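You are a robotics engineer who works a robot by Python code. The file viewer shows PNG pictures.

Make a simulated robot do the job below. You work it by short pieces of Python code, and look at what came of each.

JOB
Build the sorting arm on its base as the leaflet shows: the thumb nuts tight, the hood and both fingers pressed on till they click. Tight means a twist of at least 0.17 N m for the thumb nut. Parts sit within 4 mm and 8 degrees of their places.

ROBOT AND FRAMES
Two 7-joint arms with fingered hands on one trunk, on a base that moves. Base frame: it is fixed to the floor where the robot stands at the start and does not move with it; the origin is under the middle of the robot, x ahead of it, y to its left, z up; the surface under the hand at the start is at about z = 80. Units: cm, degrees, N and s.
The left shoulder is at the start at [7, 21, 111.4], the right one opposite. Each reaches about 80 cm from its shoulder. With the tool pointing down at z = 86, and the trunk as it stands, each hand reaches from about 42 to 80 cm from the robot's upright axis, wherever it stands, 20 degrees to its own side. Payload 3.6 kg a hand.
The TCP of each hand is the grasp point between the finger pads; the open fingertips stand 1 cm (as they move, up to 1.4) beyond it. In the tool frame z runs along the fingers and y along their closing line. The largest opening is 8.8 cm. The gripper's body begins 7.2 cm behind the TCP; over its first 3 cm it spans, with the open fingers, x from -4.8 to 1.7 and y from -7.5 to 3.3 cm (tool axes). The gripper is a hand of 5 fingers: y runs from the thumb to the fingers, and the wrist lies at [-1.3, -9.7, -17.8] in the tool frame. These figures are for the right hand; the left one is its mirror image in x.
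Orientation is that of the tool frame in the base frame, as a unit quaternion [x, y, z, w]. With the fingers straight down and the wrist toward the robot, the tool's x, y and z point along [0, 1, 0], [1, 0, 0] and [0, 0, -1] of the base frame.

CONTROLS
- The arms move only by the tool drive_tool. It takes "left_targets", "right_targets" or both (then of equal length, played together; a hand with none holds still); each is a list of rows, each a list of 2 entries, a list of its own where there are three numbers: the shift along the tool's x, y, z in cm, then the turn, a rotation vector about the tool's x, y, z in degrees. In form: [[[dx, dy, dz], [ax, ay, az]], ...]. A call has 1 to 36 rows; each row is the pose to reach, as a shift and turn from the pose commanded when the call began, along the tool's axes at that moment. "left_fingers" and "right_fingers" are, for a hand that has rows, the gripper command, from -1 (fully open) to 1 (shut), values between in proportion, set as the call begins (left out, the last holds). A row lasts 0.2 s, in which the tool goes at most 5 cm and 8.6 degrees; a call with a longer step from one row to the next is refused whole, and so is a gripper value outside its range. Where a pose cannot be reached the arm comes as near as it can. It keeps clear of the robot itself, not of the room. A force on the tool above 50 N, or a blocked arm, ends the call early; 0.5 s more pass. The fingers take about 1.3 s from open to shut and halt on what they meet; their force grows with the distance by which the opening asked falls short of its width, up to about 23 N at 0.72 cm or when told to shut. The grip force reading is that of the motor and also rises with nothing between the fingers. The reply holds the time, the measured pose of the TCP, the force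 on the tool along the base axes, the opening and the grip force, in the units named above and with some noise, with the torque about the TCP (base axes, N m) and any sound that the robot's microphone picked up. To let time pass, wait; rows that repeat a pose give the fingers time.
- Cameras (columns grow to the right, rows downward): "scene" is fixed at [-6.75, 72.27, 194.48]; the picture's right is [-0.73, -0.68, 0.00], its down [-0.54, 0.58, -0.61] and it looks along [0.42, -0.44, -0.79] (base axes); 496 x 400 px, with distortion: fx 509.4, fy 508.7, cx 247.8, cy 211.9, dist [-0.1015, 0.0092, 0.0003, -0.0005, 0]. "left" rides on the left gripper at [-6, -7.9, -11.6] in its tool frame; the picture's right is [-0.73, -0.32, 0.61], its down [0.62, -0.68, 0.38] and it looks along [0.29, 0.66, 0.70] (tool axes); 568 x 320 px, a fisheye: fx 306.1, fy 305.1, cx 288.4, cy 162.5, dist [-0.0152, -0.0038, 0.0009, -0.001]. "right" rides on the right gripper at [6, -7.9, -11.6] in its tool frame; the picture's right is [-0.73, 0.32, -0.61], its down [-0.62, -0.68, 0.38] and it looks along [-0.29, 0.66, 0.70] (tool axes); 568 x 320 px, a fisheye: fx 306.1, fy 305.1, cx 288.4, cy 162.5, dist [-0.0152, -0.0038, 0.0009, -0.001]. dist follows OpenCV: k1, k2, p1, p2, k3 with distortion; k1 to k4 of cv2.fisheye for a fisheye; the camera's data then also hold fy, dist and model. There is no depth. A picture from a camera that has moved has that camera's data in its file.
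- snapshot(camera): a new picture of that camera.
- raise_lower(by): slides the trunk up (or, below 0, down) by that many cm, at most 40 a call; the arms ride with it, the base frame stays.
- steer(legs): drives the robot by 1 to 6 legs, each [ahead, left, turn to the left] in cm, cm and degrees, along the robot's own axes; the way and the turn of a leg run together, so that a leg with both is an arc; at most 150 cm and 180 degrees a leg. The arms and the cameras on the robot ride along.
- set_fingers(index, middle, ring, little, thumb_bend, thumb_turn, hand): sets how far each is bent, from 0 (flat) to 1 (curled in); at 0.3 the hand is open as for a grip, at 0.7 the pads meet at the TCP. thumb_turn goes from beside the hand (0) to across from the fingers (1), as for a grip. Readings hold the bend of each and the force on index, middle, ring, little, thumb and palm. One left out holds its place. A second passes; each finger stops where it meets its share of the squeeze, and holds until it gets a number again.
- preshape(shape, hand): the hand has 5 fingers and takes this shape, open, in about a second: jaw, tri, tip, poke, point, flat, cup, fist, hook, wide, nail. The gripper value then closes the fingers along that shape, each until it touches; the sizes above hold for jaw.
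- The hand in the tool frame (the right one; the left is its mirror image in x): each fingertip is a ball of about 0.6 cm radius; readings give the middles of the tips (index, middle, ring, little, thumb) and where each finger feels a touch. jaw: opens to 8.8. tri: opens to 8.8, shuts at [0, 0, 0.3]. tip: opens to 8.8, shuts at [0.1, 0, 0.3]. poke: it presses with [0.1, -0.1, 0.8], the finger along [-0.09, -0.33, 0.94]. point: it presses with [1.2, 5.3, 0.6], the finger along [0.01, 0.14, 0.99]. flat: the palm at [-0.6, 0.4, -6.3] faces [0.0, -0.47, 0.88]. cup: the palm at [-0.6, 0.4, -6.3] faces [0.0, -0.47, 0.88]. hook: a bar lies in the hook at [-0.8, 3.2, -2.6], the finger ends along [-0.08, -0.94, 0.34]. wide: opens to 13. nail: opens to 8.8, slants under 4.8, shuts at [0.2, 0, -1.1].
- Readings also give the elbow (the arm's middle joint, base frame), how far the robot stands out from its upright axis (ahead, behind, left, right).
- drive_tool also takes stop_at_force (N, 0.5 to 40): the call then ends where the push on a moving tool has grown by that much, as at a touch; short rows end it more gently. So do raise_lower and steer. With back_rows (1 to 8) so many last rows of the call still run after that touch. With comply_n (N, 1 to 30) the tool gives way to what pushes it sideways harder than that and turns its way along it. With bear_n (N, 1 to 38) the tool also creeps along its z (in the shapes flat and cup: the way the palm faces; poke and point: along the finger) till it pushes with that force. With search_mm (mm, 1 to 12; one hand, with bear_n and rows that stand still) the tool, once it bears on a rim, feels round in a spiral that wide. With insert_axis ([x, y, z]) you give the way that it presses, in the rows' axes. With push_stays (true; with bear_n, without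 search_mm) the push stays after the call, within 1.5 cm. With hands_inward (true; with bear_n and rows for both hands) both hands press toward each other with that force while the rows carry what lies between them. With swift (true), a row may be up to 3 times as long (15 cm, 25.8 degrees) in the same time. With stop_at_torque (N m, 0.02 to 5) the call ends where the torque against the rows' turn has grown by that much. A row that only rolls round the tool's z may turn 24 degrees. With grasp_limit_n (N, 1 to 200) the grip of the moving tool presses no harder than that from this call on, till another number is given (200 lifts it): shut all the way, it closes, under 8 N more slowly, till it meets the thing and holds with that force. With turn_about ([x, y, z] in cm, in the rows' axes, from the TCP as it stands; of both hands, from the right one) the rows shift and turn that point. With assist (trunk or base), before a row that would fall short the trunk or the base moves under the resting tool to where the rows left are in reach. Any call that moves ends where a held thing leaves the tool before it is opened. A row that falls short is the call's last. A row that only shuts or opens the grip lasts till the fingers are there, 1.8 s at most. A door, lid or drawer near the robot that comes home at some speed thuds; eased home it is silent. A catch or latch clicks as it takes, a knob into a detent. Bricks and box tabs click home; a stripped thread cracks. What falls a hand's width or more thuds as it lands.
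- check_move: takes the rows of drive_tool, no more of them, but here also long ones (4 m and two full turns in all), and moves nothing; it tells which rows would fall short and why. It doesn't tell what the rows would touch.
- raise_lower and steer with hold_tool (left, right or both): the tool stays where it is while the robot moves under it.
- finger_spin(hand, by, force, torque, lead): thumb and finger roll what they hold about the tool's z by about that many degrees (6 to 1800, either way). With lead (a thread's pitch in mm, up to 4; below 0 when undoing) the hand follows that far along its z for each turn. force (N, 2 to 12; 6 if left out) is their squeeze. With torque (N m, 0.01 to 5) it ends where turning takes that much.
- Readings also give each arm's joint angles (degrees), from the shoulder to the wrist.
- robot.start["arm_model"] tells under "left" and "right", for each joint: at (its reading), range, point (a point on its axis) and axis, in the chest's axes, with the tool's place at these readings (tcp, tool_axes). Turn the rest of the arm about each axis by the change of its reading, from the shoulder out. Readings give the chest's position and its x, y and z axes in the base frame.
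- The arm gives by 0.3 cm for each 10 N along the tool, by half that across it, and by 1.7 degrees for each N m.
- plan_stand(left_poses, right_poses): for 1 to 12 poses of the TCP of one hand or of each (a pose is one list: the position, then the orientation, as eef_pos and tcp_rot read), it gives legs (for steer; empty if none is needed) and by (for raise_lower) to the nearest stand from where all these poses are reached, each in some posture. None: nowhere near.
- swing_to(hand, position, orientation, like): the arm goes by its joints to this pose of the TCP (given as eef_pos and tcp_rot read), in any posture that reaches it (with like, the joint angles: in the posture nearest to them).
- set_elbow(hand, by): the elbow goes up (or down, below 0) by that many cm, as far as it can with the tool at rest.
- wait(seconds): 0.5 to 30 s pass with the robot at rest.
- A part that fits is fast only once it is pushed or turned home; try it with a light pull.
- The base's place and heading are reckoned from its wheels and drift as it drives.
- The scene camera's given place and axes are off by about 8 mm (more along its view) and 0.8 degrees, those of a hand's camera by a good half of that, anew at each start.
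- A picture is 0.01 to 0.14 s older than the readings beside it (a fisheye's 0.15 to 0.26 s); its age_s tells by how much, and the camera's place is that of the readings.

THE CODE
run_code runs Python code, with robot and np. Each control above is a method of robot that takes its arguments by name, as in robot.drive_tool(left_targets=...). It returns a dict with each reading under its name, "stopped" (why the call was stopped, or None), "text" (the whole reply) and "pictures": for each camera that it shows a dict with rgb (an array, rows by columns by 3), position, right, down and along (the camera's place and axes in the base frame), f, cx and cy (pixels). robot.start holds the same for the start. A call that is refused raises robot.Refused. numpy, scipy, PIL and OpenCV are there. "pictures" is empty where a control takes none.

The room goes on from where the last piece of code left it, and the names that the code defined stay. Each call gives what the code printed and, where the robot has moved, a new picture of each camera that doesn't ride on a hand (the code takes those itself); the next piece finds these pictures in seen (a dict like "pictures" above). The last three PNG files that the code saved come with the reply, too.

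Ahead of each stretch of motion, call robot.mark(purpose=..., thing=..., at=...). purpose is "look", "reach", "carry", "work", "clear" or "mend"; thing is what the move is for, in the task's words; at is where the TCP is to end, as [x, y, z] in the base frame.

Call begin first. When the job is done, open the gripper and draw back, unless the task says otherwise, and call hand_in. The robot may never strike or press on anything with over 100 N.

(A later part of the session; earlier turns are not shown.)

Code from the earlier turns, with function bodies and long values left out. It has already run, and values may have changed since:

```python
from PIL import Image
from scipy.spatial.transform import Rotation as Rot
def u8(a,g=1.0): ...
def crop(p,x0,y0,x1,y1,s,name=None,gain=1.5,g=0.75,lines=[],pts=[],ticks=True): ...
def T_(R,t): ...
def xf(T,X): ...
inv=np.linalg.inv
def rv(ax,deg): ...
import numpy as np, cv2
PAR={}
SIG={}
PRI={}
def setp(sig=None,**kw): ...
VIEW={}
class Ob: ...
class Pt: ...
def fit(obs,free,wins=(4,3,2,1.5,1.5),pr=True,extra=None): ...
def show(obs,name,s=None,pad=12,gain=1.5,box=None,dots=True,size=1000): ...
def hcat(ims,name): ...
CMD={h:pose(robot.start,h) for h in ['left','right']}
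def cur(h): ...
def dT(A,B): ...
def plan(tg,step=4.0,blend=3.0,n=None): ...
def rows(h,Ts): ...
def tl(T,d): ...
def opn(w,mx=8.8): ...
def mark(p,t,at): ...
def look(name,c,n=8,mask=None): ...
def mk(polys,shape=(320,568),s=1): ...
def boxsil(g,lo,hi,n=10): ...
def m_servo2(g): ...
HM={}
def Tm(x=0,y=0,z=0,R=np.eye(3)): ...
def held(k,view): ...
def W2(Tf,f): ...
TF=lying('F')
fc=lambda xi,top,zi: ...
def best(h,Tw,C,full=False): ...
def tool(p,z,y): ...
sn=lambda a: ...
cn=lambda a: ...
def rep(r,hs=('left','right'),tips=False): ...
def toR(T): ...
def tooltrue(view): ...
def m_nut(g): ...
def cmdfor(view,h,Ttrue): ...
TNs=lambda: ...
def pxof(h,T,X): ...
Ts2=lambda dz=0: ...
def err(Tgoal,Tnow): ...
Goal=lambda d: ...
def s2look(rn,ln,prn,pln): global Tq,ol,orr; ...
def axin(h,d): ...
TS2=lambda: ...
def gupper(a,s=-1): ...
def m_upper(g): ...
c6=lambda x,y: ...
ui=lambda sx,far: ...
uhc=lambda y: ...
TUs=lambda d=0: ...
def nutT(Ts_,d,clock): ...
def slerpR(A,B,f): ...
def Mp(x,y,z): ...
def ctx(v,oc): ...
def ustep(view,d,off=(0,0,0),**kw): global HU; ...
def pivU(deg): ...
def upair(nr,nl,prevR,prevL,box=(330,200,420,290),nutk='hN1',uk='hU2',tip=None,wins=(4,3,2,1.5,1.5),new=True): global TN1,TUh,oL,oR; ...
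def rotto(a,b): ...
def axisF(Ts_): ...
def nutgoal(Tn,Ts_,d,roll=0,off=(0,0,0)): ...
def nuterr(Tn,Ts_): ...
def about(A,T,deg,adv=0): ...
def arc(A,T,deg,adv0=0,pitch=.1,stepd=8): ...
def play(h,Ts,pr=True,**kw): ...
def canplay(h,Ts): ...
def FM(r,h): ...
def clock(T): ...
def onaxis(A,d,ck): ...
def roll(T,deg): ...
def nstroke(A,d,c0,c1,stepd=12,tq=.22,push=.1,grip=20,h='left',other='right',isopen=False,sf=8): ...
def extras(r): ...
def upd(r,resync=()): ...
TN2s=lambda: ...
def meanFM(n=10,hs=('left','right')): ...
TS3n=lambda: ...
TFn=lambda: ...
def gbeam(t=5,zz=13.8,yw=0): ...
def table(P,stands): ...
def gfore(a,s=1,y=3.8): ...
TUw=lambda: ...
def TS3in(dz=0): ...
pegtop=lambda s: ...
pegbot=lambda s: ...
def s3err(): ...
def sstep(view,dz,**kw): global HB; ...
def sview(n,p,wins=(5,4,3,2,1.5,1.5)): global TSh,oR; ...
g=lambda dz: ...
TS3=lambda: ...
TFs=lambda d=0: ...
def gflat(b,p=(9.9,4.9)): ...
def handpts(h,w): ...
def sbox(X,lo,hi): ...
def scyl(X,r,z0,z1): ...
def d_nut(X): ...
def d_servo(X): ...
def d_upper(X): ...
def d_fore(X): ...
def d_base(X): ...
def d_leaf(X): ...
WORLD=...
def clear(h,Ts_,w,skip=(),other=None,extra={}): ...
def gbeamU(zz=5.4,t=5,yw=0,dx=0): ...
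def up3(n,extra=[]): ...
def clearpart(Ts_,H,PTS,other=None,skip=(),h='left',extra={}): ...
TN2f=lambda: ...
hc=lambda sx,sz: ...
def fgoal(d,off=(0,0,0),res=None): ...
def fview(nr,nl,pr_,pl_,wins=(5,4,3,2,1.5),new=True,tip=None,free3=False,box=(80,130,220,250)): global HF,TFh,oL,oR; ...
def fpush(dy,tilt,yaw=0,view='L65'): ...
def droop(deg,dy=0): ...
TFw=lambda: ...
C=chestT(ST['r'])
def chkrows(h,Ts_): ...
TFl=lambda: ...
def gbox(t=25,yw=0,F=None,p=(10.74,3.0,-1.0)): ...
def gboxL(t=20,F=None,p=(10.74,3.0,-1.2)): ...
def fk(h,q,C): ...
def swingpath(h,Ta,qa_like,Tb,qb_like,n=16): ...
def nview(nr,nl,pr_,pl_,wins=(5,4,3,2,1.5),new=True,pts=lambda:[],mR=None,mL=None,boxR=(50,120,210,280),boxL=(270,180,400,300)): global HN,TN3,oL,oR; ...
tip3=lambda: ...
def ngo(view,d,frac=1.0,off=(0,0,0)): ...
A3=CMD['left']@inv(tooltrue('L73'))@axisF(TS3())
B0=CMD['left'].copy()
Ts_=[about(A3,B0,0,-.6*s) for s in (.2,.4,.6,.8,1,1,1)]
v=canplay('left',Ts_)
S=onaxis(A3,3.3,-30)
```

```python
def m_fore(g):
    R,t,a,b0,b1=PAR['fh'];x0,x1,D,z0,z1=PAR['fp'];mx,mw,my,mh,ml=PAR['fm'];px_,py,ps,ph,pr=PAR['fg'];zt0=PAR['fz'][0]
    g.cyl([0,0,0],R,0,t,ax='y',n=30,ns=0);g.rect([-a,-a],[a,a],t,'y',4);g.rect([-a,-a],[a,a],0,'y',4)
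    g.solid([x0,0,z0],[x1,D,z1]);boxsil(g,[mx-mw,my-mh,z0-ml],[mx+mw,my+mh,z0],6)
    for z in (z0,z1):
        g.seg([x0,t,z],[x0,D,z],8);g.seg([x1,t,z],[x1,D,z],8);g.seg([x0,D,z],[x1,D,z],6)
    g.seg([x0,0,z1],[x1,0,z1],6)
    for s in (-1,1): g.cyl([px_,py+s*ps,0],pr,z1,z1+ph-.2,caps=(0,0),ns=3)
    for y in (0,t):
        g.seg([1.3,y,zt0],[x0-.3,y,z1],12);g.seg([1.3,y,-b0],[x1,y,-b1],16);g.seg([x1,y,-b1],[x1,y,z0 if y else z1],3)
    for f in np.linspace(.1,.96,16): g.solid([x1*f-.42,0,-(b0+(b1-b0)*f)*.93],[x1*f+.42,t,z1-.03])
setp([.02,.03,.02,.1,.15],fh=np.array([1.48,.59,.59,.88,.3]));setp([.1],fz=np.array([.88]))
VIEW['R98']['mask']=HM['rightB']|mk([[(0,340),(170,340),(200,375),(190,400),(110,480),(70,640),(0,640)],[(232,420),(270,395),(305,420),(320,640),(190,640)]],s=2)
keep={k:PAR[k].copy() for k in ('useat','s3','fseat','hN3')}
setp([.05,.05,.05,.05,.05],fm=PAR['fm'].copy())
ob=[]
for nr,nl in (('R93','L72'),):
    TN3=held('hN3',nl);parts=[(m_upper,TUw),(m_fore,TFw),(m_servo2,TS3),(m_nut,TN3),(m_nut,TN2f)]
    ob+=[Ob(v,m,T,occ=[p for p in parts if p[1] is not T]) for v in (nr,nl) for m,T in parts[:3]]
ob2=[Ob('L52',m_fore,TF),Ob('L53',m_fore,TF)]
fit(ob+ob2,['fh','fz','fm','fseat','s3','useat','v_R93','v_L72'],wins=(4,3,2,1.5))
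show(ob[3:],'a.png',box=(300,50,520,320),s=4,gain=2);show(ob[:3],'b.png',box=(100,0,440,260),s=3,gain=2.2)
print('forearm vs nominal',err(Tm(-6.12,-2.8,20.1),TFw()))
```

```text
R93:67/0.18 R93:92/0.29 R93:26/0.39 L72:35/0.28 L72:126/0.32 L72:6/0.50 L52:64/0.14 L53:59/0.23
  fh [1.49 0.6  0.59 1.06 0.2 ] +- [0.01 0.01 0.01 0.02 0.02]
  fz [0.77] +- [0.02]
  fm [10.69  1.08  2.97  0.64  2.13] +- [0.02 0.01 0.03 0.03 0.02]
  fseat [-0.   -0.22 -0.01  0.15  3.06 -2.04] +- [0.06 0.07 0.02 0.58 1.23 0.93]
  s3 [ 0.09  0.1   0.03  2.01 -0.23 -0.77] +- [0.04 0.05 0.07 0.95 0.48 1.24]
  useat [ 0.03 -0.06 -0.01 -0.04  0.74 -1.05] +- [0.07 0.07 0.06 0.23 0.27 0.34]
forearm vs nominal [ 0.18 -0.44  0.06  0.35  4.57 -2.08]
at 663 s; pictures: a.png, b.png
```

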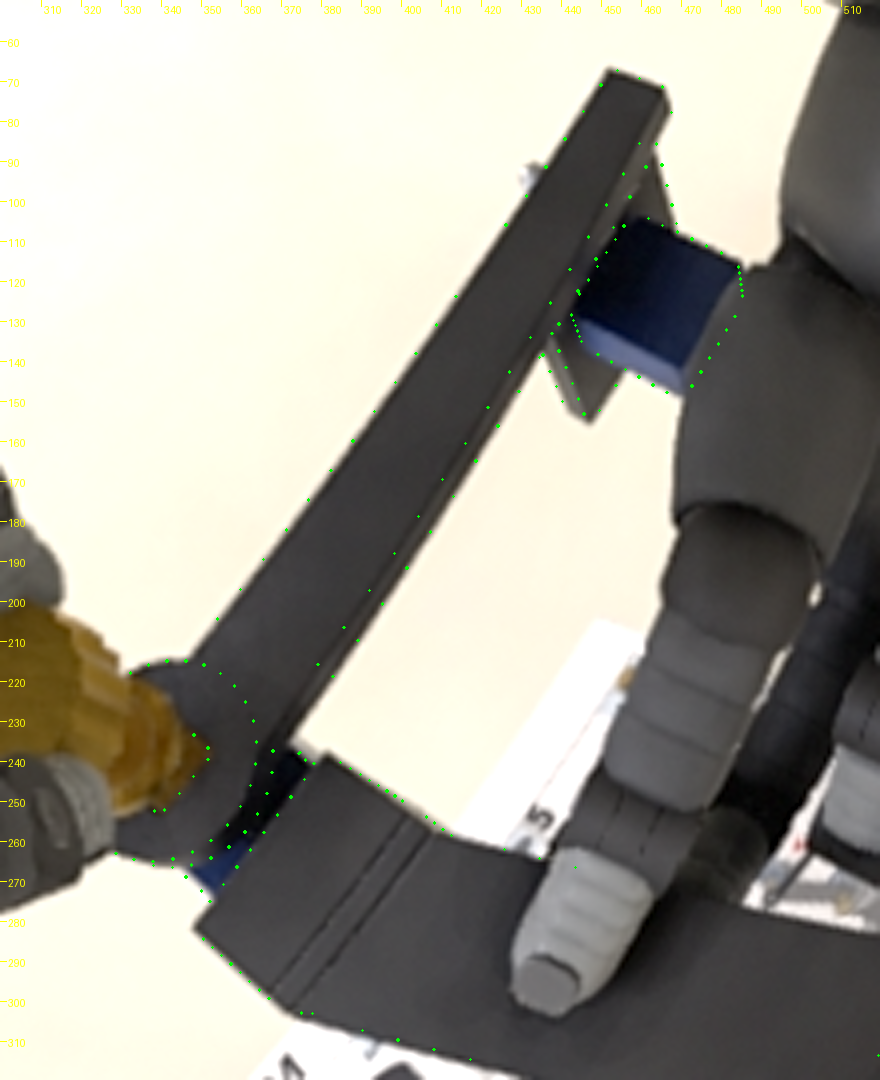

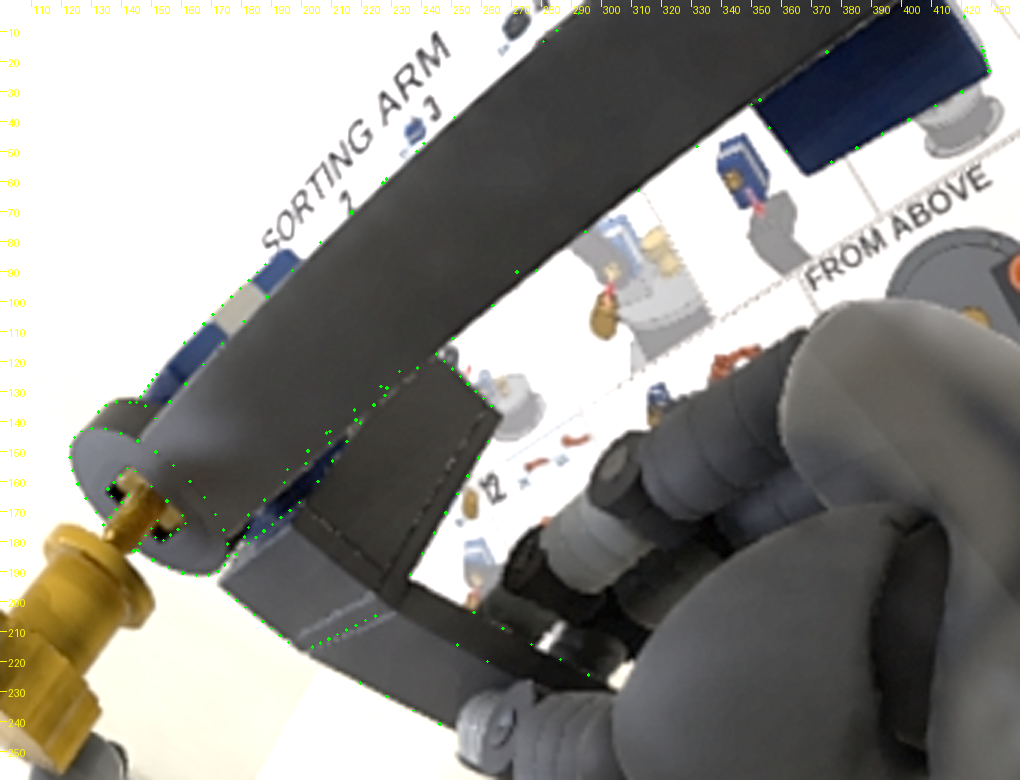

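```python
def d_fore(X):
    Y=X.copy();Y[:,2]-=np.where(X[:,2]<0,.86*np.clip(X[:,0]-1.3,0,11.6)/11.56,0)
    return np.min([sbox(X,[-1.47,0,-1.47],[1.47,.6,1.47]),sbox(Y,[0,0,-1.06],[12.86,.6,.89]),sbox(X,[9.06,0,.38],[12.86,5.8,.89]),sbox(X,[9.61,2.33,-1.75],[11.77,3.61,.4]),sbox(X,[11,1.35,.8],[11.65,2,2.15]),sbox(X,[11,4.1,.8],[11.65,4.75,2.15])],0)
WORLD['fore']=(d_fore,TFw)
setp([.1],nz3=[.15]);TN3s=lambda:axisF(TS3())@T_(np.eye(3),[0,0,PAR['nz3'][0]])
def allview(views,free=(),wins=(5,4,3,2,1.5),pr=True,more=[],pts=[],base=()):
    parts=[(m_upper,TUw),(m_fore,TFw),(m_servo2,TS3),(m_nut,TN3s),(m_nut,TN2f)]+more;O={}
    for v in views:
        O[v]=[Ob(v,m,T,occ=[p for p in parts if p[1] is not T]) for m,T in parts]
        if v in base: O[v]+=ctx(v,parts)
    ob=[o for v in views for o in O[v]];fr=['v_'+v for v in views]+['useat','s3','fseat']+list(free)
    if pts: fit(pts,fr,wins=(3,),pr=False)
    fit(ob+pts,fr,wins=wins,pr=pr);print('forearm vs nominal',err(Tm(-6.12,-2.8,20.1),TFw()));return O
SIG['v_R98']=np.array([.08,.08,.08,.15,.15,.15]);PAR['v_R98']=PAR['v_R93'].copy();PRI['v_R98']=PAR['v_R93'].copy();SIG['v_L77']=np.array([.25,.25,.25,.35,.35,.35])
PRI['fseat']=np.array([0,-.1,0,0,2.5,0.])
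O=allview(['R98','L77'],['nz3'],wins=(7,5,4,3,2,1.5))
show(O['R98'],'a.png',box=(80,0,440,260),s=3,gain=2.2);show(O['L77'],'b.png',box=(230,0,420,300),s=3,gain=2.2)
def gbox(t=30,yw=0,F=None,p=(10.69,2.97,-.98)):
    z=rv([0,0,1],yw)@np.array([-cn(t),0,sn(t)]);return (F or TFw)()@tool(np.array(p)-.3*z,z,rv([0,0,1],yw)@np.array([0,1,0]))
for t in (20,25,30):
    G=toR(tl(gbox(t),[0,.1,0]));print(t,best('right',G,C,True)[:2],clear('right',[tl(G,[0,0,-s]) for s in (0,1,2,3)],2.3))
```

```text
R98:66/0.18 R98:74/0.32 R98:17/0.33 R98:45/0.33 R98:29/0.37 L77:90/0.40 L77:28/0.48 L77:40/0.33 L77:40/0.51 L77:67/0.37
  useat [-0.01  0.   -0.03 -0.01  0.56 -1.53] +- [0.07 0.06 0.06 0.21 0.22 0.28]
  s3 [ 0.16 -0.02  0.02  0.28 -1.35 -1.3 ] +- [0.02 0.03 0.05 0.36 0.27 0.71]
  fseat [-0.02 -0.16 -0.02 -0.03  1.93 -0.26] +- [0.02 0.05 0.01 0.38 0.71 0.42]
  nz3 [0.14] +- [0.05]
forearm vs nominal [ 0.07 -0.31  0.    1.38  3.77 -2.49]
20 (27, array([  0.,  17., -43.,  68.,  -0.,  54., 118.])) {'fore': (-0.0, 0, [0.8, 1.8, 0.3])}
25 (21, array([  1.,  14., -42.,  63.,  -0.,  60., 120.])) {'table': (2.6, 3, [-1.3, -9.7, -17.8]), 'fore': (0.0, 0, [0.8, 1.8, 0.3])}
30 (15, array([  2.,  11., -40.,  57.,  -1.,  66., 122.])) {'table': (1.1, 3, [-1.3, -9.7, -17.8]), 'fore': (0.0, 0, [0.8, 1.8, 0.3])}
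at 663 s; pictures: a.png, b.png
```

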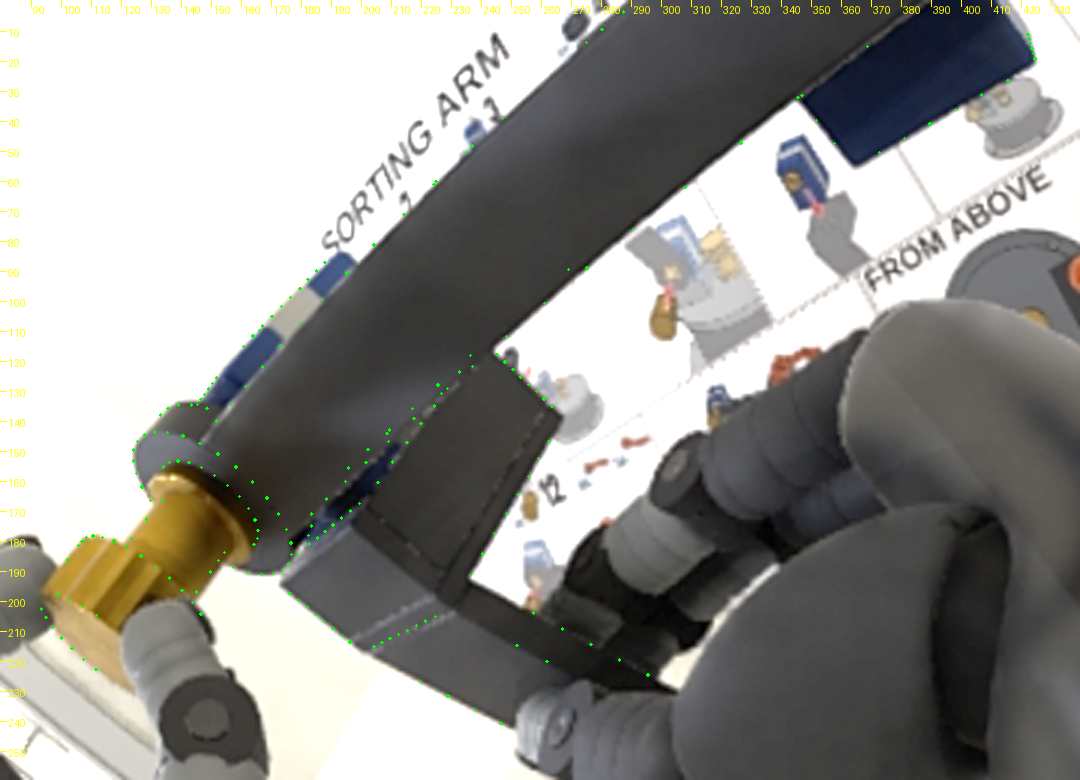

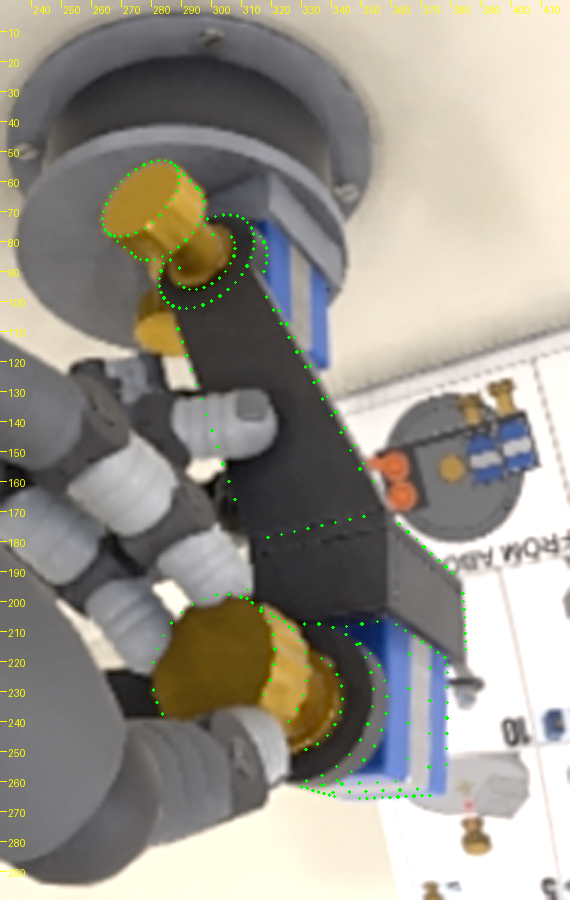

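```python
PB=(10.69,2.97,-1.08);tB=22
pre=toR(tl(gbox(tB,p=PB),[0,.1,-3]));R0_=CMD['right']
RW=[tl(R0_,[0,0,-5]),T_(slerpR(R0_,pre,.4),Mp(7.5,-1.2,14.6)),pre];pl=plan({'right':RW},3,2)['right']
print(len(pl),clear('right',pl,2.4,other=(CMD['left'],1.6)));v=canplay('right',pl);print(v)
if v is True:
    mark('clear','upper arm',RW[0])
    L1_=tl(CMD['left'],[0,0,-.15])
    r=upd(robot.drive_tool(left_targets=rows('left',[L1_,L1_,L1_]),right_targets=[[[0,0,0],[0,0,0]]]*3,right_fingers=opn(2.4)));CMD['left']=L1_;rep(r);print(FM(r,'left'))
    if r['right_gripper_width']<2: r=upd(robot.drive_tool(right_targets=[[[0,0,0],[0,0,0]]]*2));print(r['right_gripper_width'])
    mark('reach','forearm',pre)
    r=play('right',pl+[pl[-1]]);print(FM(r,'left'))
    look('R99','right',mask=HM['rightU']);look('L78','left',mask=HM['leftN'])
    Image.fromarray(u8(VIEW['R99']['rgb']*1.8,.7)).resize((1136,640),Image.BICUBIC).save('a.png')
```

```text
10 {'nut1': (1.8, 0, [-3.6, 2.1, -5.2]), 'servo2': (2.6, 0, [-0.9, 2.9, -1.5]), 'upper': (0.5, 0, [0.0, -1.8, 0.2]), 'servo3': (2.1, 0, [0.8, 1.8, 0.3]), 'fore': (1.4, 9, [0.0, -1.8, 0.2])}
True
left pos [ 36.93  21.45 100.21] z [0.98 0.22 0.  ] yaw -77.0 F [0.23, -0.3, 0.2] M [-0.03, 0.0, 0.0] w 1.8 gf 10.0 q [-41, 17, -24, 130, -19, -30, -128] dcmd [-0.04 -0.1  -0.16  0.17 -0.29 -0.06]
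  touch [[-0.66, 1.08, 0.32], [0.48, 1.12, 0.3], None, None, [-0.1, -1.03, 0.18]] [6.1, 3.6, 0.0, 0.1, 8.5, 0.0]
right pos [41.2  20.51 93.8 ] z [-0.18  0.98 -0.04] yaw 10.6 F [-0.19, 0.34, -0.07] M [-0.04, -0.02, 0.01] w 2.21 gf 0.1 q [11, 21, -71, 78, 46, 28, 65] dcmd [-0.12 -0.1  -0.02 -0.07  0.07 -0.27]
(array([0.3, 0.2, 0.2]), array([-0.01, -0.03,  0.  ]))
right pos [45.52  9.16 97.21] z [-0.18  0.88  0.44] yaw 10.9 F [-0.1, -0.8, -0.8] M [0.01, -0.01, 0.0] w 2.31 gf 0.1 q [18, 26, -79, 62, 39, 68, 100] dcmd [-0.02 -0.09  0.03  0.1   0.16 -0.31]
(array([ 0.4, -0.1,  0.8]), array([-0.02, -0.03,  0.01]))
at 667 s; pictures: scene, a.png
```

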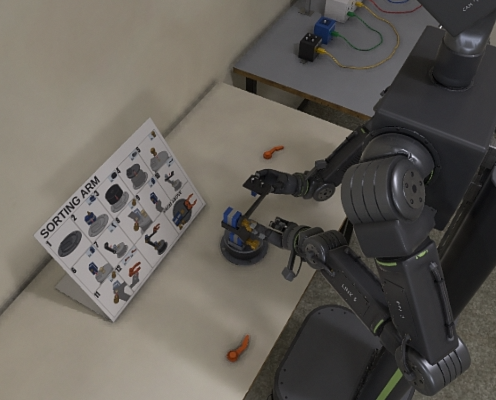

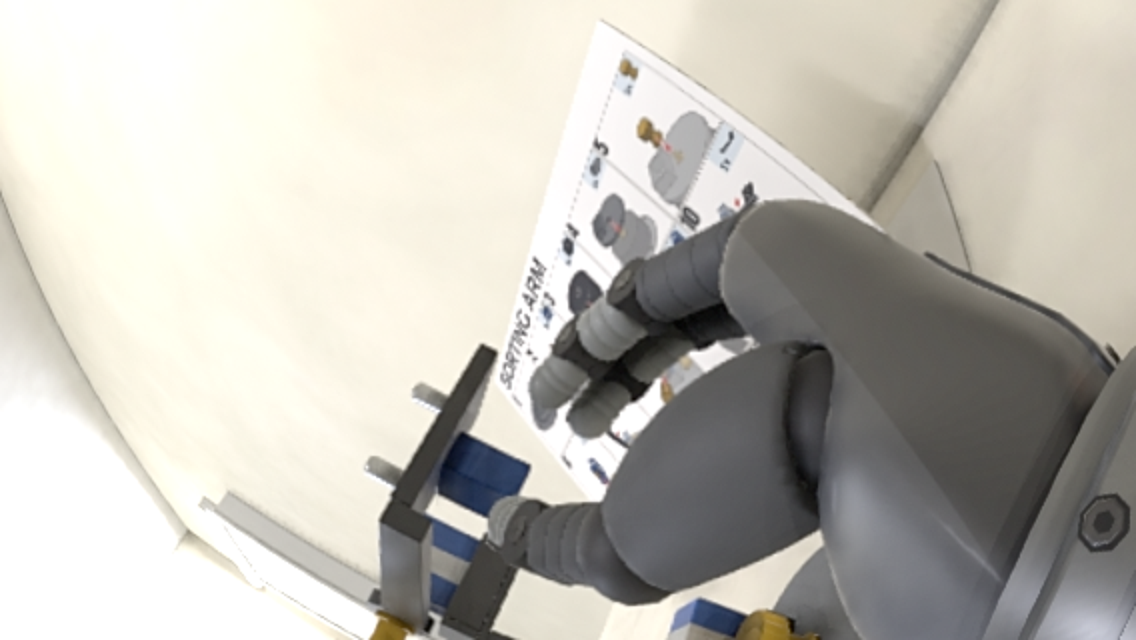

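```python
SIG['v_R99']=np.array([.2,.2,.2,.3,.3,.3]);SIG['v_L78']=np.array([.15,.15,.15,.25,.25,.25]);PAR['v_L78']=PAR['v_L77'].copy();PRI['v_L78']=PAR['v_L77'].copy()
setp([.1,.1,.08,1.5,1.5,1.2],useat=PAR['useat'].copy())
pts=[Pt('R99',W2(TFw,fc(1,1,1)),(241.5,171.5)),Pt('R99',W2(TFw,fc(1,0,1)),(190,259)),Pt('R99',W2(TFw,pegtop(1)),(208,195.5)),Pt('R99',W2(TFw,pegtop(-1)),(184.5,231.5))]
O=allview(['R99','L78'],['nz3'],wins=(5,4,3,2,1.5),pts=pts,base=('L78',))
show(O['R99'],'a.png',box=(160,150,330,320),s=6,gain=2.2);show(O['L78'],'b.png',box=(220,0,420,300),s=3,gain=2.2)
G=cmdfor('R99','right',tl(gbox(tB,p=PB),[0,.1,0]));print(dT(CMD['right'],G),PAR['v_R99'])
```

```text
R99:21/0.13 R99:142/0.40 R99:17/0.37 R99:12/0.41 R99:0/0.00 L78:97/0.32 L78:26/0.43 L78:38/0.21 L78:36/0.39 L78:66/0.41 L78:61/0.18 L78:38/0.32 L78:32/0.29 L78:31/0.30 L78:17/0.40 R99:2/0.19 R99:2/0.04 R99:2/0.78 R99:2/0.25
  useat [-0.1  -0.08 -0.03  0.31 -0.34 -2.71] +- [0.03 0.04 0.04 0.36 0.21 0.38]
  s3 [ 0.15 -0.05 -0.    0.43 -1.2  -1.91] +- [0.03 0.03 0.06 0.42 0.45 0.85]
  fseat [ 0.03 -0.17 -0.02 -0.09  2.61  0.99] +- [0.02 0.03 0.02 0.43 0.87 0.41]
  nz3 [0.37] +- [0.03]
forearm vs nominal [-0.11 -0.37 -0.04  1.56  4.12 -2.25]
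[-0.3   0.06  2.89  0.07  0.03  0.05] [-0.19  0.01  0.14 -0.01 -0.15  0.13]
at 667 s; pictures: a.png, b.png
```

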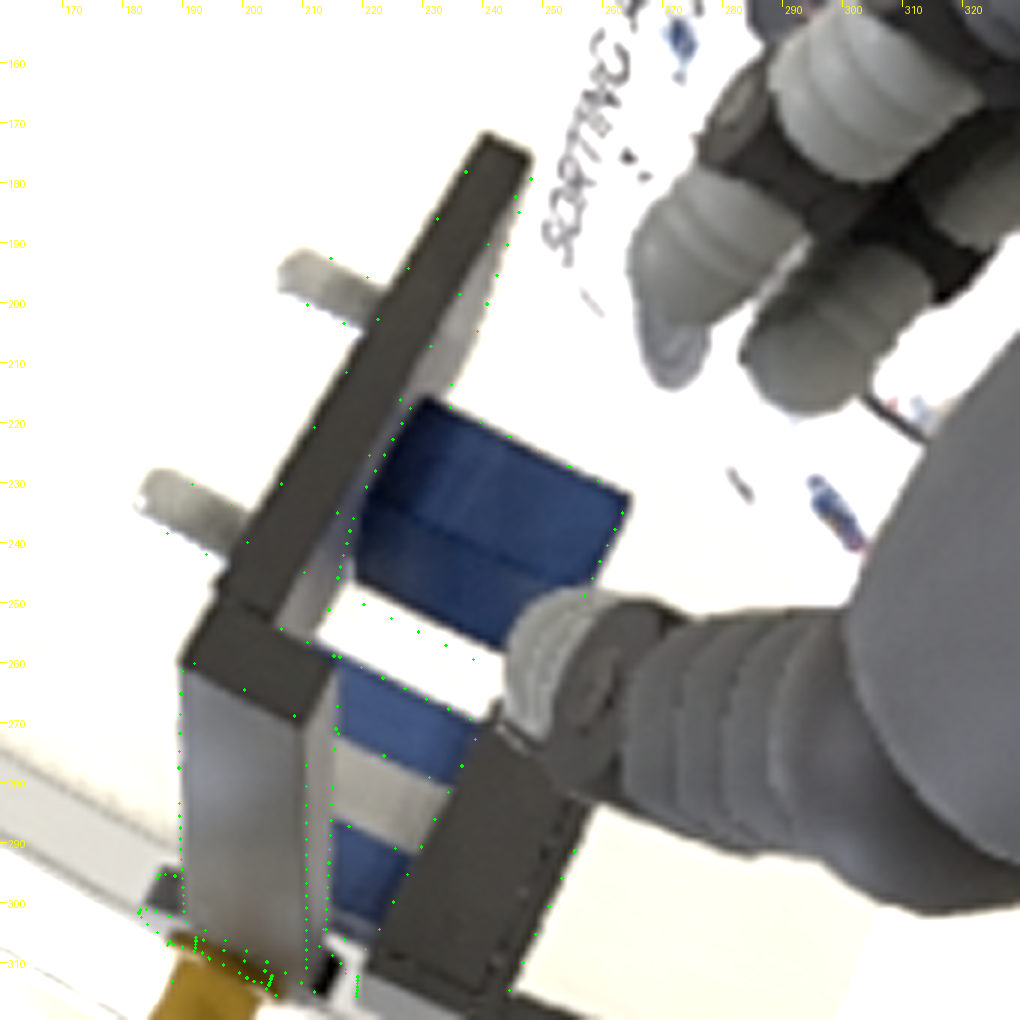

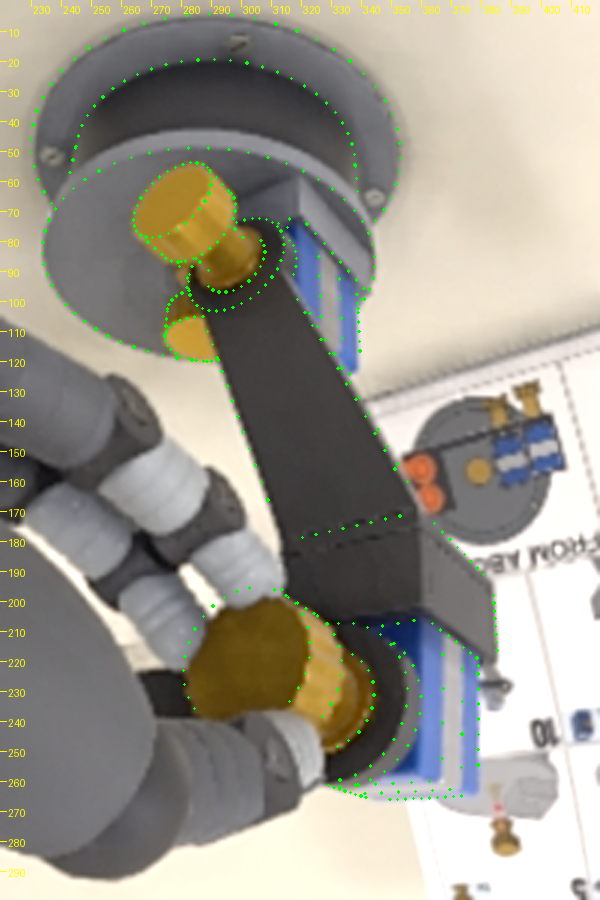

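```python
PAR['nz3'][:]=.12
Ts_=[tl(G,[0,0,-s]) for s in (2.5,1.9,1.3,.7,.3,0,0,0)];v=canplay('right',Ts_);print(v)
if v is True:
    r=play('right',Ts_,stop_at_force=2.5);print(FM(r,'right'),FM(r,'left'))
    look('R100','right',mask=HM['rightU']);PAR['v_R100']=PAR['v_R99'].copy();PRI['v_R100']=PAR['v_R99'].copy();SIG['v_R100']=np.array([.15,.15,.15,.25,.25,.25])
    O=allview(['R100','L78'],wins=(5,4,3,2,1.5),base=('L78',),pr=False)
    show(O['R100'],'a.png',box=(170,130,340,320),s=6,gain=2.2);print('tool err',dT(gbox(tB,p=PB),tooltrue('R100')))
```

```text
True
right pos [45.22 11.86 98.21] z [-0.18  0.88  0.44] yaw 10.9 F [0.31, 0.08, 0.16] M [-0.01, -0.03, 0.0] w 2.31 gf 0.0 q [18, 24, -78, 64, 39, 64, 98] dcmd [-0.01  0.09  0.01  0.03  0.13 -0.36]
(array([-0. ,  0.3,  0.2]), array([ 0.03, -0.02,  0.  ])) (array([0.2, 0.3, 0.6]), array([ 0.03, -0.02, -0.03]))
forearm vs nominal [-0.05 -0.26 -0.08  1.71  3.7  -2.05]
tool err [-0.    0.27  0.24 -0.27  0.48 -0.07]
at 669 s; pictures: scene, a.png
```

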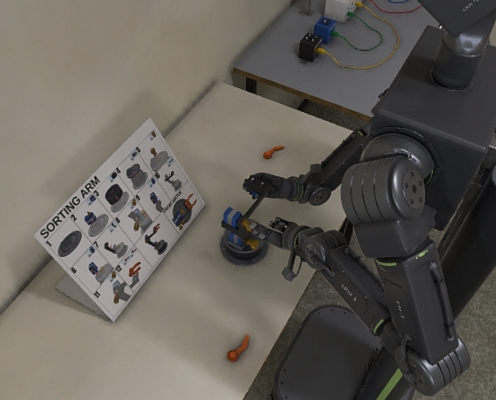

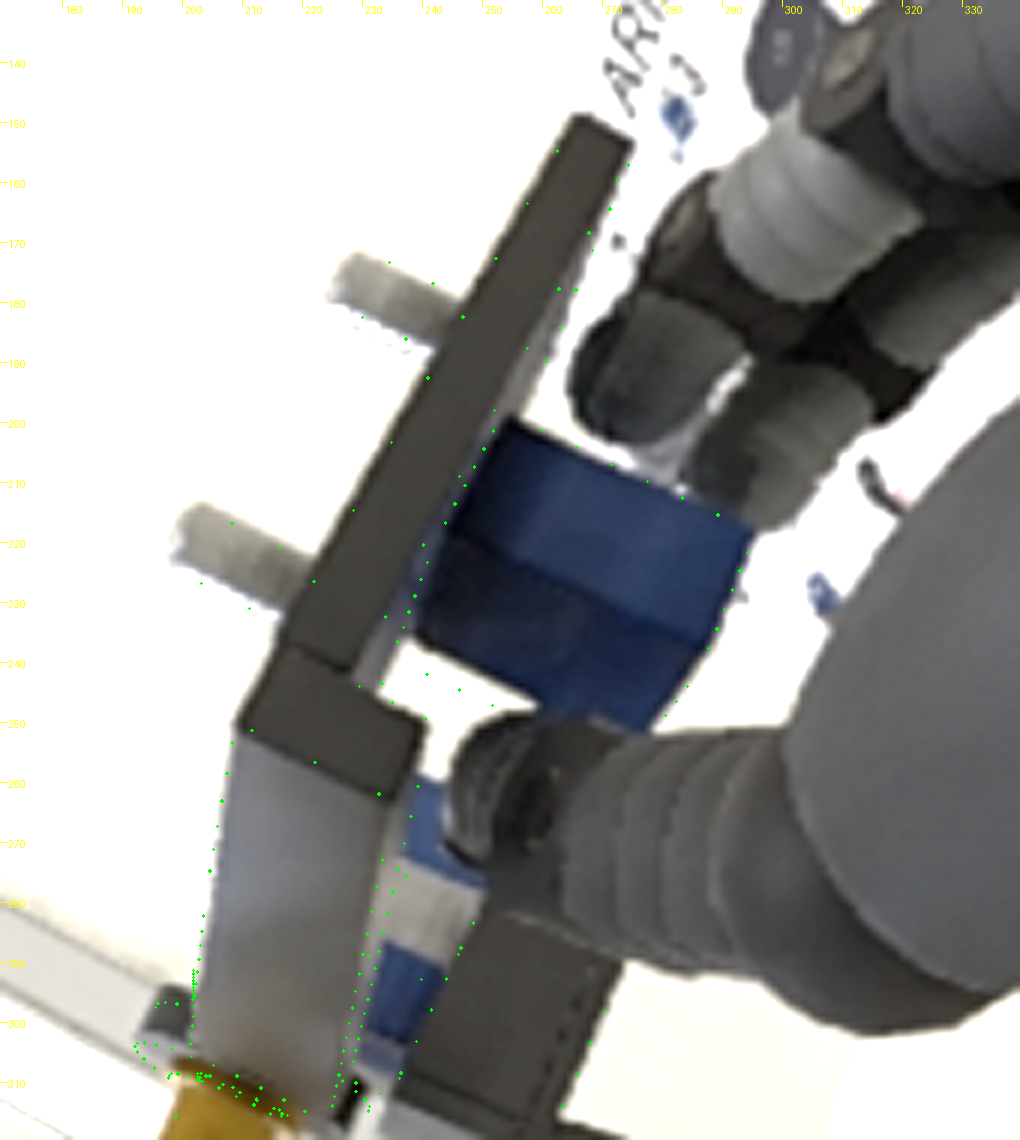

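```python
T=tl(CMD['right'],[.15,-.1,0])
r=play('right',[T]*8,right_fingers=1.0,grasp_limit_n=12);rep(r,['right'],tips=True);print(FM(r,'right'),FM(r,'left'))
def rview(n,p,others=(),**kw):
    look(n,'right',mask=HM['rightU']);PAR['v_'+n]=PAR['v_'+p].copy();PRI['v_'+n]=PAR['v_'+p].copy();SIG['v_'+n]=np.array([.12,.12,.12,.2,.2,.2])
def lview(n,p,mask='leftN'):
    look(n,'left',mask=HM[mask]);PAR['v_'+n]=PAR['v_'+p].copy();PRI['v_'+n]=PAR['v_'+p].copy();SIG['v_'+n]=np.array([.15,.15,.15,.25,.25,.25])
HM['rightX']=mk([[(490,470),(540,455),(600,465),(640,400),(700,360),(720,250),(760,195),(850,200),(1136,360),(1136,640),(790,640),(780,545),(660,600),(485,545)],[(520,400),(540,350),(600,290),(745,205),(750,340),(640,415),(610,460),(590,432),(560,415)]],s=2)
rview('R101','R100');VIEW['R101']['mask']=HM['rightX'];lview('L79','L78')
setp([.1,.1,.15,.15,.05],fm=PAR['fm'].copy())
O=allview(['R101','L79'],['fm'],wins=(5,4,3,2,1.5),base=('L79',))
show(O['R101'],'a.png',box=(170,130,340,320),s=6,gain=2.2);print('tool err',dT(gbox(tB,p=PB),tooltrue('R101')))
```

```text
right pos [44.96 11.81 98.29] z [-0.18  0.88  0.44] yaw 10.9 F [0.17, 0.03, 0.11] M [-0.02, 0.0, 0.02] w 0.66 gf 12.1 q [17, 25, -78, 65, 39, 64, 98] dcmd [-0.08 -0.07  0.05  0.03  0.13 -0.36]
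  touch [[0.77, 0.7, 0.42], [-0.67, 0.55, 0.3], None, None, [-0.01, -0.59, 0.27]] [6.4, 5.4, 0.0, 0.0, 11.3, 0.1]
right pos [44.96 11.81 98.29] z [-0.18  0.88  0.44] yaw 10.9 F [0.17, 0.03, 0.11] M [-0.02, 0.0, 0.02] w 0.66 gf 12.1 q [17, 25, -78, 65, 39, 64, 98] dcmd [-0.08 -0.07  0.05  0.03  0.13 -0.36]
  touch [[0.77, 0.7, 0.42], [-0.67, 0.55, 0.3], None, None, [-0.01, -0.59, 0.27]] [6.4, 5.4, 0.0, 0.0, 11.3, 0.1]
  tips [[0.78, 0.98, 0.29], [-0.66, 1.01, 0.27], [-2.13, -0.53, -5.12], [-2.94, -0.77, -5.66], [0.07, -0.97, 0.25]]
(array([0. , 0.2, 0.1]), array([-0.01, -0.02,  0.02])) (array([0.3, 0. , 0.1]), array([-0.  , -0.01, -0.01]))
R101:18/0.18 R101:127/0.49 R101:13/0.41 R101:13/0.13 R101:0/0.00 L79:95/0.34 L79:27/0.56 L79:39/0.33 L79:40/0.42 L79:68/0.45 L79:61/0.13 L79:37/0.27 L79:32/0.30 L79:31/0.25 L79:17/0.55
  useat [-0.1  -0.07 -0.01  0.2  -0.4  -2.67] +- [0.03 0.03 0.04 0.33 0.21 0.39]
  s3 [ 0.14 -0.04 -0.04  1.19 -1.56 -2.17] +- [0.03 0.03 0.06 0.42 0.44 0.86]
  fseat [ 0.01 -0.11  0.01  0.07  2.37 -0.54] +- [0.02 0.02 0.02 0.39 0.86 0.4 ]
  fm [10.68  1.07  3.07  0.59  2.14] +- [0.09 0.09 0.1  0.1  0.03]
forearm vs nominal [-0.08 -0.26 -0.04  1.94  4.09 -2.98]
tool err [0.15 0.18 0.22 0.47 0.18 0.62]
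at 671 s; pictures: scene, a.png
```

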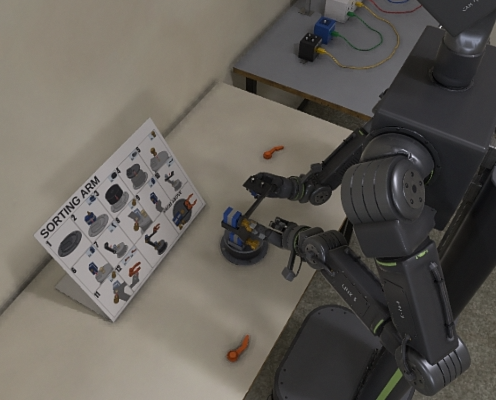

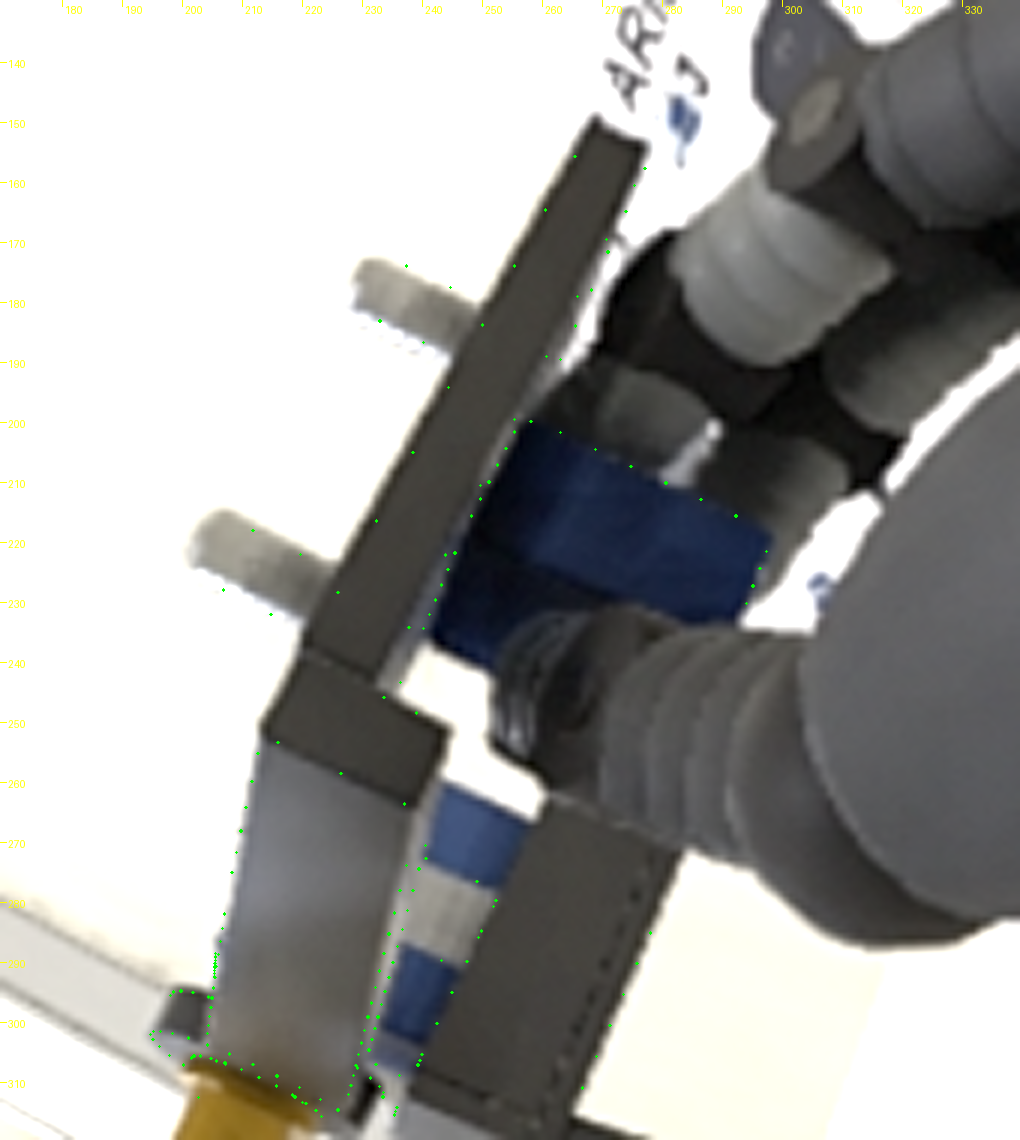

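```python
X_=CMD['right']@inv(tooltrue('R101'));hub=xf(X_,TFw()[:3,3]);R1_=CMD['right'].copy();Rm=Tm()[:3,:3]
def lvl(s):
    R=Rot.from_rotvec(np.radians(Rm@np.array([-1.0,-3.4,.8])*s)).as_matrix();return T_(R,hub-R@hub)@R1_
Ts_=[lvl(s) for s in (.15,.35,.6,.8,.95,1,1,1)];v=canplay('right',Ts_);print(v)
if v is True:
    mark('work','forearm',Ts_[-1])
    r=play('right',Ts_,stop_at_force=3);print(FM(r,'right'),FM(r,'left'))
    PAR['fseat']=PAR['fseat']+np.array([0,0,0,-1,-3.4,.8]);PRI['fseat']=np.array([0,-.1,0,0,0,0.])
    rview('R102','R101');VIEW['R102']['mask']=HM['rightX'];lview('L80','L79')
    O=allview(['R102','L80'],wins=(6,5,4,3,2,1.5),base=('L80',))
    show(O['R102'],'a.png',box=(170,130,340,320),s=5,gain=2.2);show(O['L80'],'b.png',box=(220,0,420,300),s=3,gain=2.2)
```

```text
True
right pos [45.09 11.61 98.95] z [-0.19  0.9   0.39] yaw 11.5 F [-0.11, 0.31, -0.44] M [0.01, 0.05, 0.0] w 0.69 gf 11.9 q [17, 28, -78, 71, 40, 58, 95] dcmd [ 0.05 -0.11 -0.1  -0.28  0.32 -0.28]
  touch [[0.87, 0.74, 0.39], [-0.69, 0.73, 0.2], None, None, [-0.01, -0.62, 0.28]] [6.0, 5.5, 0.0, 0.0, 11.3, 0.0]
(array([-0.3, -0. , -0.4]), array([-0.05,  0.02,  0.  ])) (array([ 0.4, -0.1, -0.2]), array([-0.02, -0.03, -0.02]))
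R102:16/0.43 R102:122/0.50 R102:16/0.22 R102:13/0.19 R102:0/0.00 L80:96/0.29 L80:26/0.56 L80:42/0.29 L80:43/0.64 L80:68/0.41 L80:60/0.12 L80:37/0.20 L80:32/0.29 L80:31/0.24 L80:17/0.50
  useat [-0.09 -0.06 -0.02  0.41 -0.68 -2.42] +- [0.03 0.03 0.04 0.33 0.2  0.39]
  s3 [ 0.12 -0.02 -0.05  1.53 -0.54 -1.66] +- [0.03 0.03 0.06 0.43 0.44 0.83]
  fseat [-0.   -0.13 -0.02  0.67  0.08 -0.75] +- [0.02 0.03 0.02 0.41 0.83 0.4 ]
forearm vs nominal [-0.14 -0.29 -0.02  1.65  1.04 -2.63]
at 673 s; pictures: scene, a.png, b.png
```

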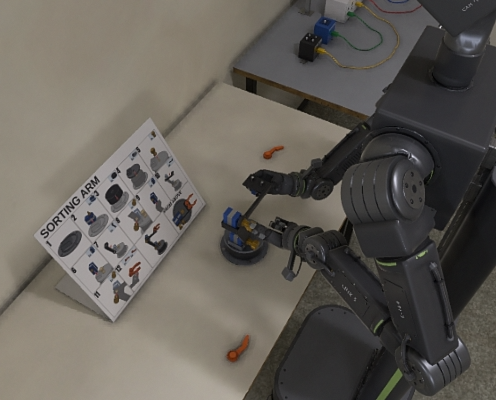

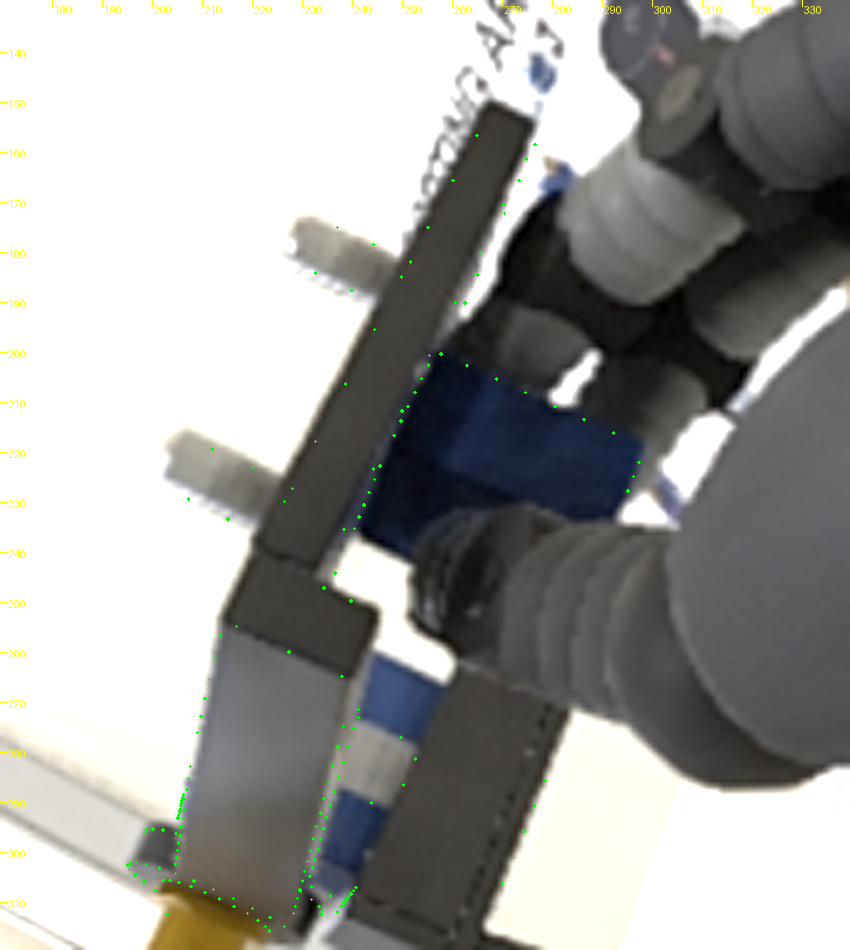

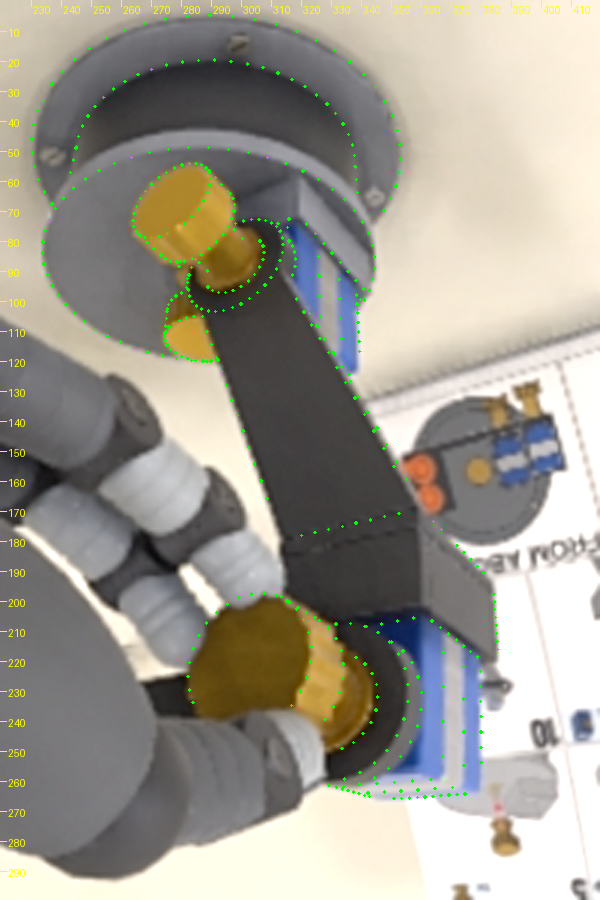

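```python
print(xf(inv(axisF(TS3())),tooltrue('L80')[:3,3]),xf(inv(A3),CMD['left'][:3,3]))
A3b=CMD['left']@inv(tooltrue('L80'))@axisF(TS3());print(dT(A3,A3b))
A3n=A3.copy();A3n[:3,3]=A3[:3,3]+.6*(A3b[:3,3]-A3[:3,3]-A3[:3,2]*(A3[:3,2]@(A3b[:3,3]-A3[:3,3])))
dnow=xf(inv(A3),CMD['left'][:3,3])[2]-(xf(inv(axisF(TS3())),tooltrue('L80')[:3,3])[2]-2.72);print(dnow)
mark('work','thumb nut',CMD['left'])
for i in range(2):
    r=nstroke(A3n,dnow-.03*i,-160,-30,stepd=8,tq=.19,push=.02,grip=20,sf=3.5)
    if r['stopped'] or extras(r): print(extras(r));break
rep(r)
look('L81','left',mask=HM['leftN']);look('R103','right',mask=HM['rightX'])
hcat([crop(VIEW['L81'],250,150,420,320,5,gain=2),crop(VIEW['R103'],170,130,340,320,5,gain=1.7)],'a.png')
```

```text
[-0.01 -0.08  2.91] [ 0.   -0.    3.06]
[ 0.08 -0.    0.16 -1.62 -1.32  0.8 ]
2.876313668031693
grip w 1.43 F [0.  0.2 0. ] | end clock -28 [-0.6 -0.6  0.8] [-0.07 -0.03 -0.02] w 1.37 | other [ 1.2  0.8 -0.7] [ 0.    0.01 -0.02]  {} [-41, 16, -23, 130, -16, -30, -132]
grip w 1.59 F [0.  0.  0.1] | end clock -28 [-1.  -0.7 -0.4] [ 0.02 -0.01 -0.01] w 1.27 | other [ 0.   0.  -0.8] [-0.01  0.02 -0.01]  {} [-41, 16, -23, 130, -17, -29, -131]
left pos [ 37.27  21.36 100.12] z [0.98 0.22 0.  ] yaw -76.8 F [-0.9, 0.8, -0.4] M [-0.01, -0.02, -0.01] w 1.27 gf 19.9 q [-41, 16, -23, 130, -17, -29, -131] dcmd [ 0.03  0.1  -0.08  0.23 -0.21  0.11]
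  touch [[-0.65, 0.88, 0.34], [0.93, 0.66, 0.33], None, None, [0.13, -1.26, 0.19]] [8.2, 8.7, 0.0, 0.0, 18.7, 0.0]
right pos [45.06 11.76 99.03] z [-0.19  0.9   0.39] yaw 11.5 F [0.0, 0.0, -0.8] M [0.02, 0.02, -0.01] w 0.72 gf 12.3 q [17, 28, -78, 71, 40, 58, 95] dcmd [ 0.06 -0.11  0.08 -0.26  0.42 -0.4 ]
  touch [[0.67, 0.57, 0.31], [-0.78, 0.6, 0.37], None, None, [0.1, -0.64, 0.19]] [7.7, 4.5, 0.0, 0.0, 11.9, 0.0]
at 693 s; pictures: scene, a.png
```

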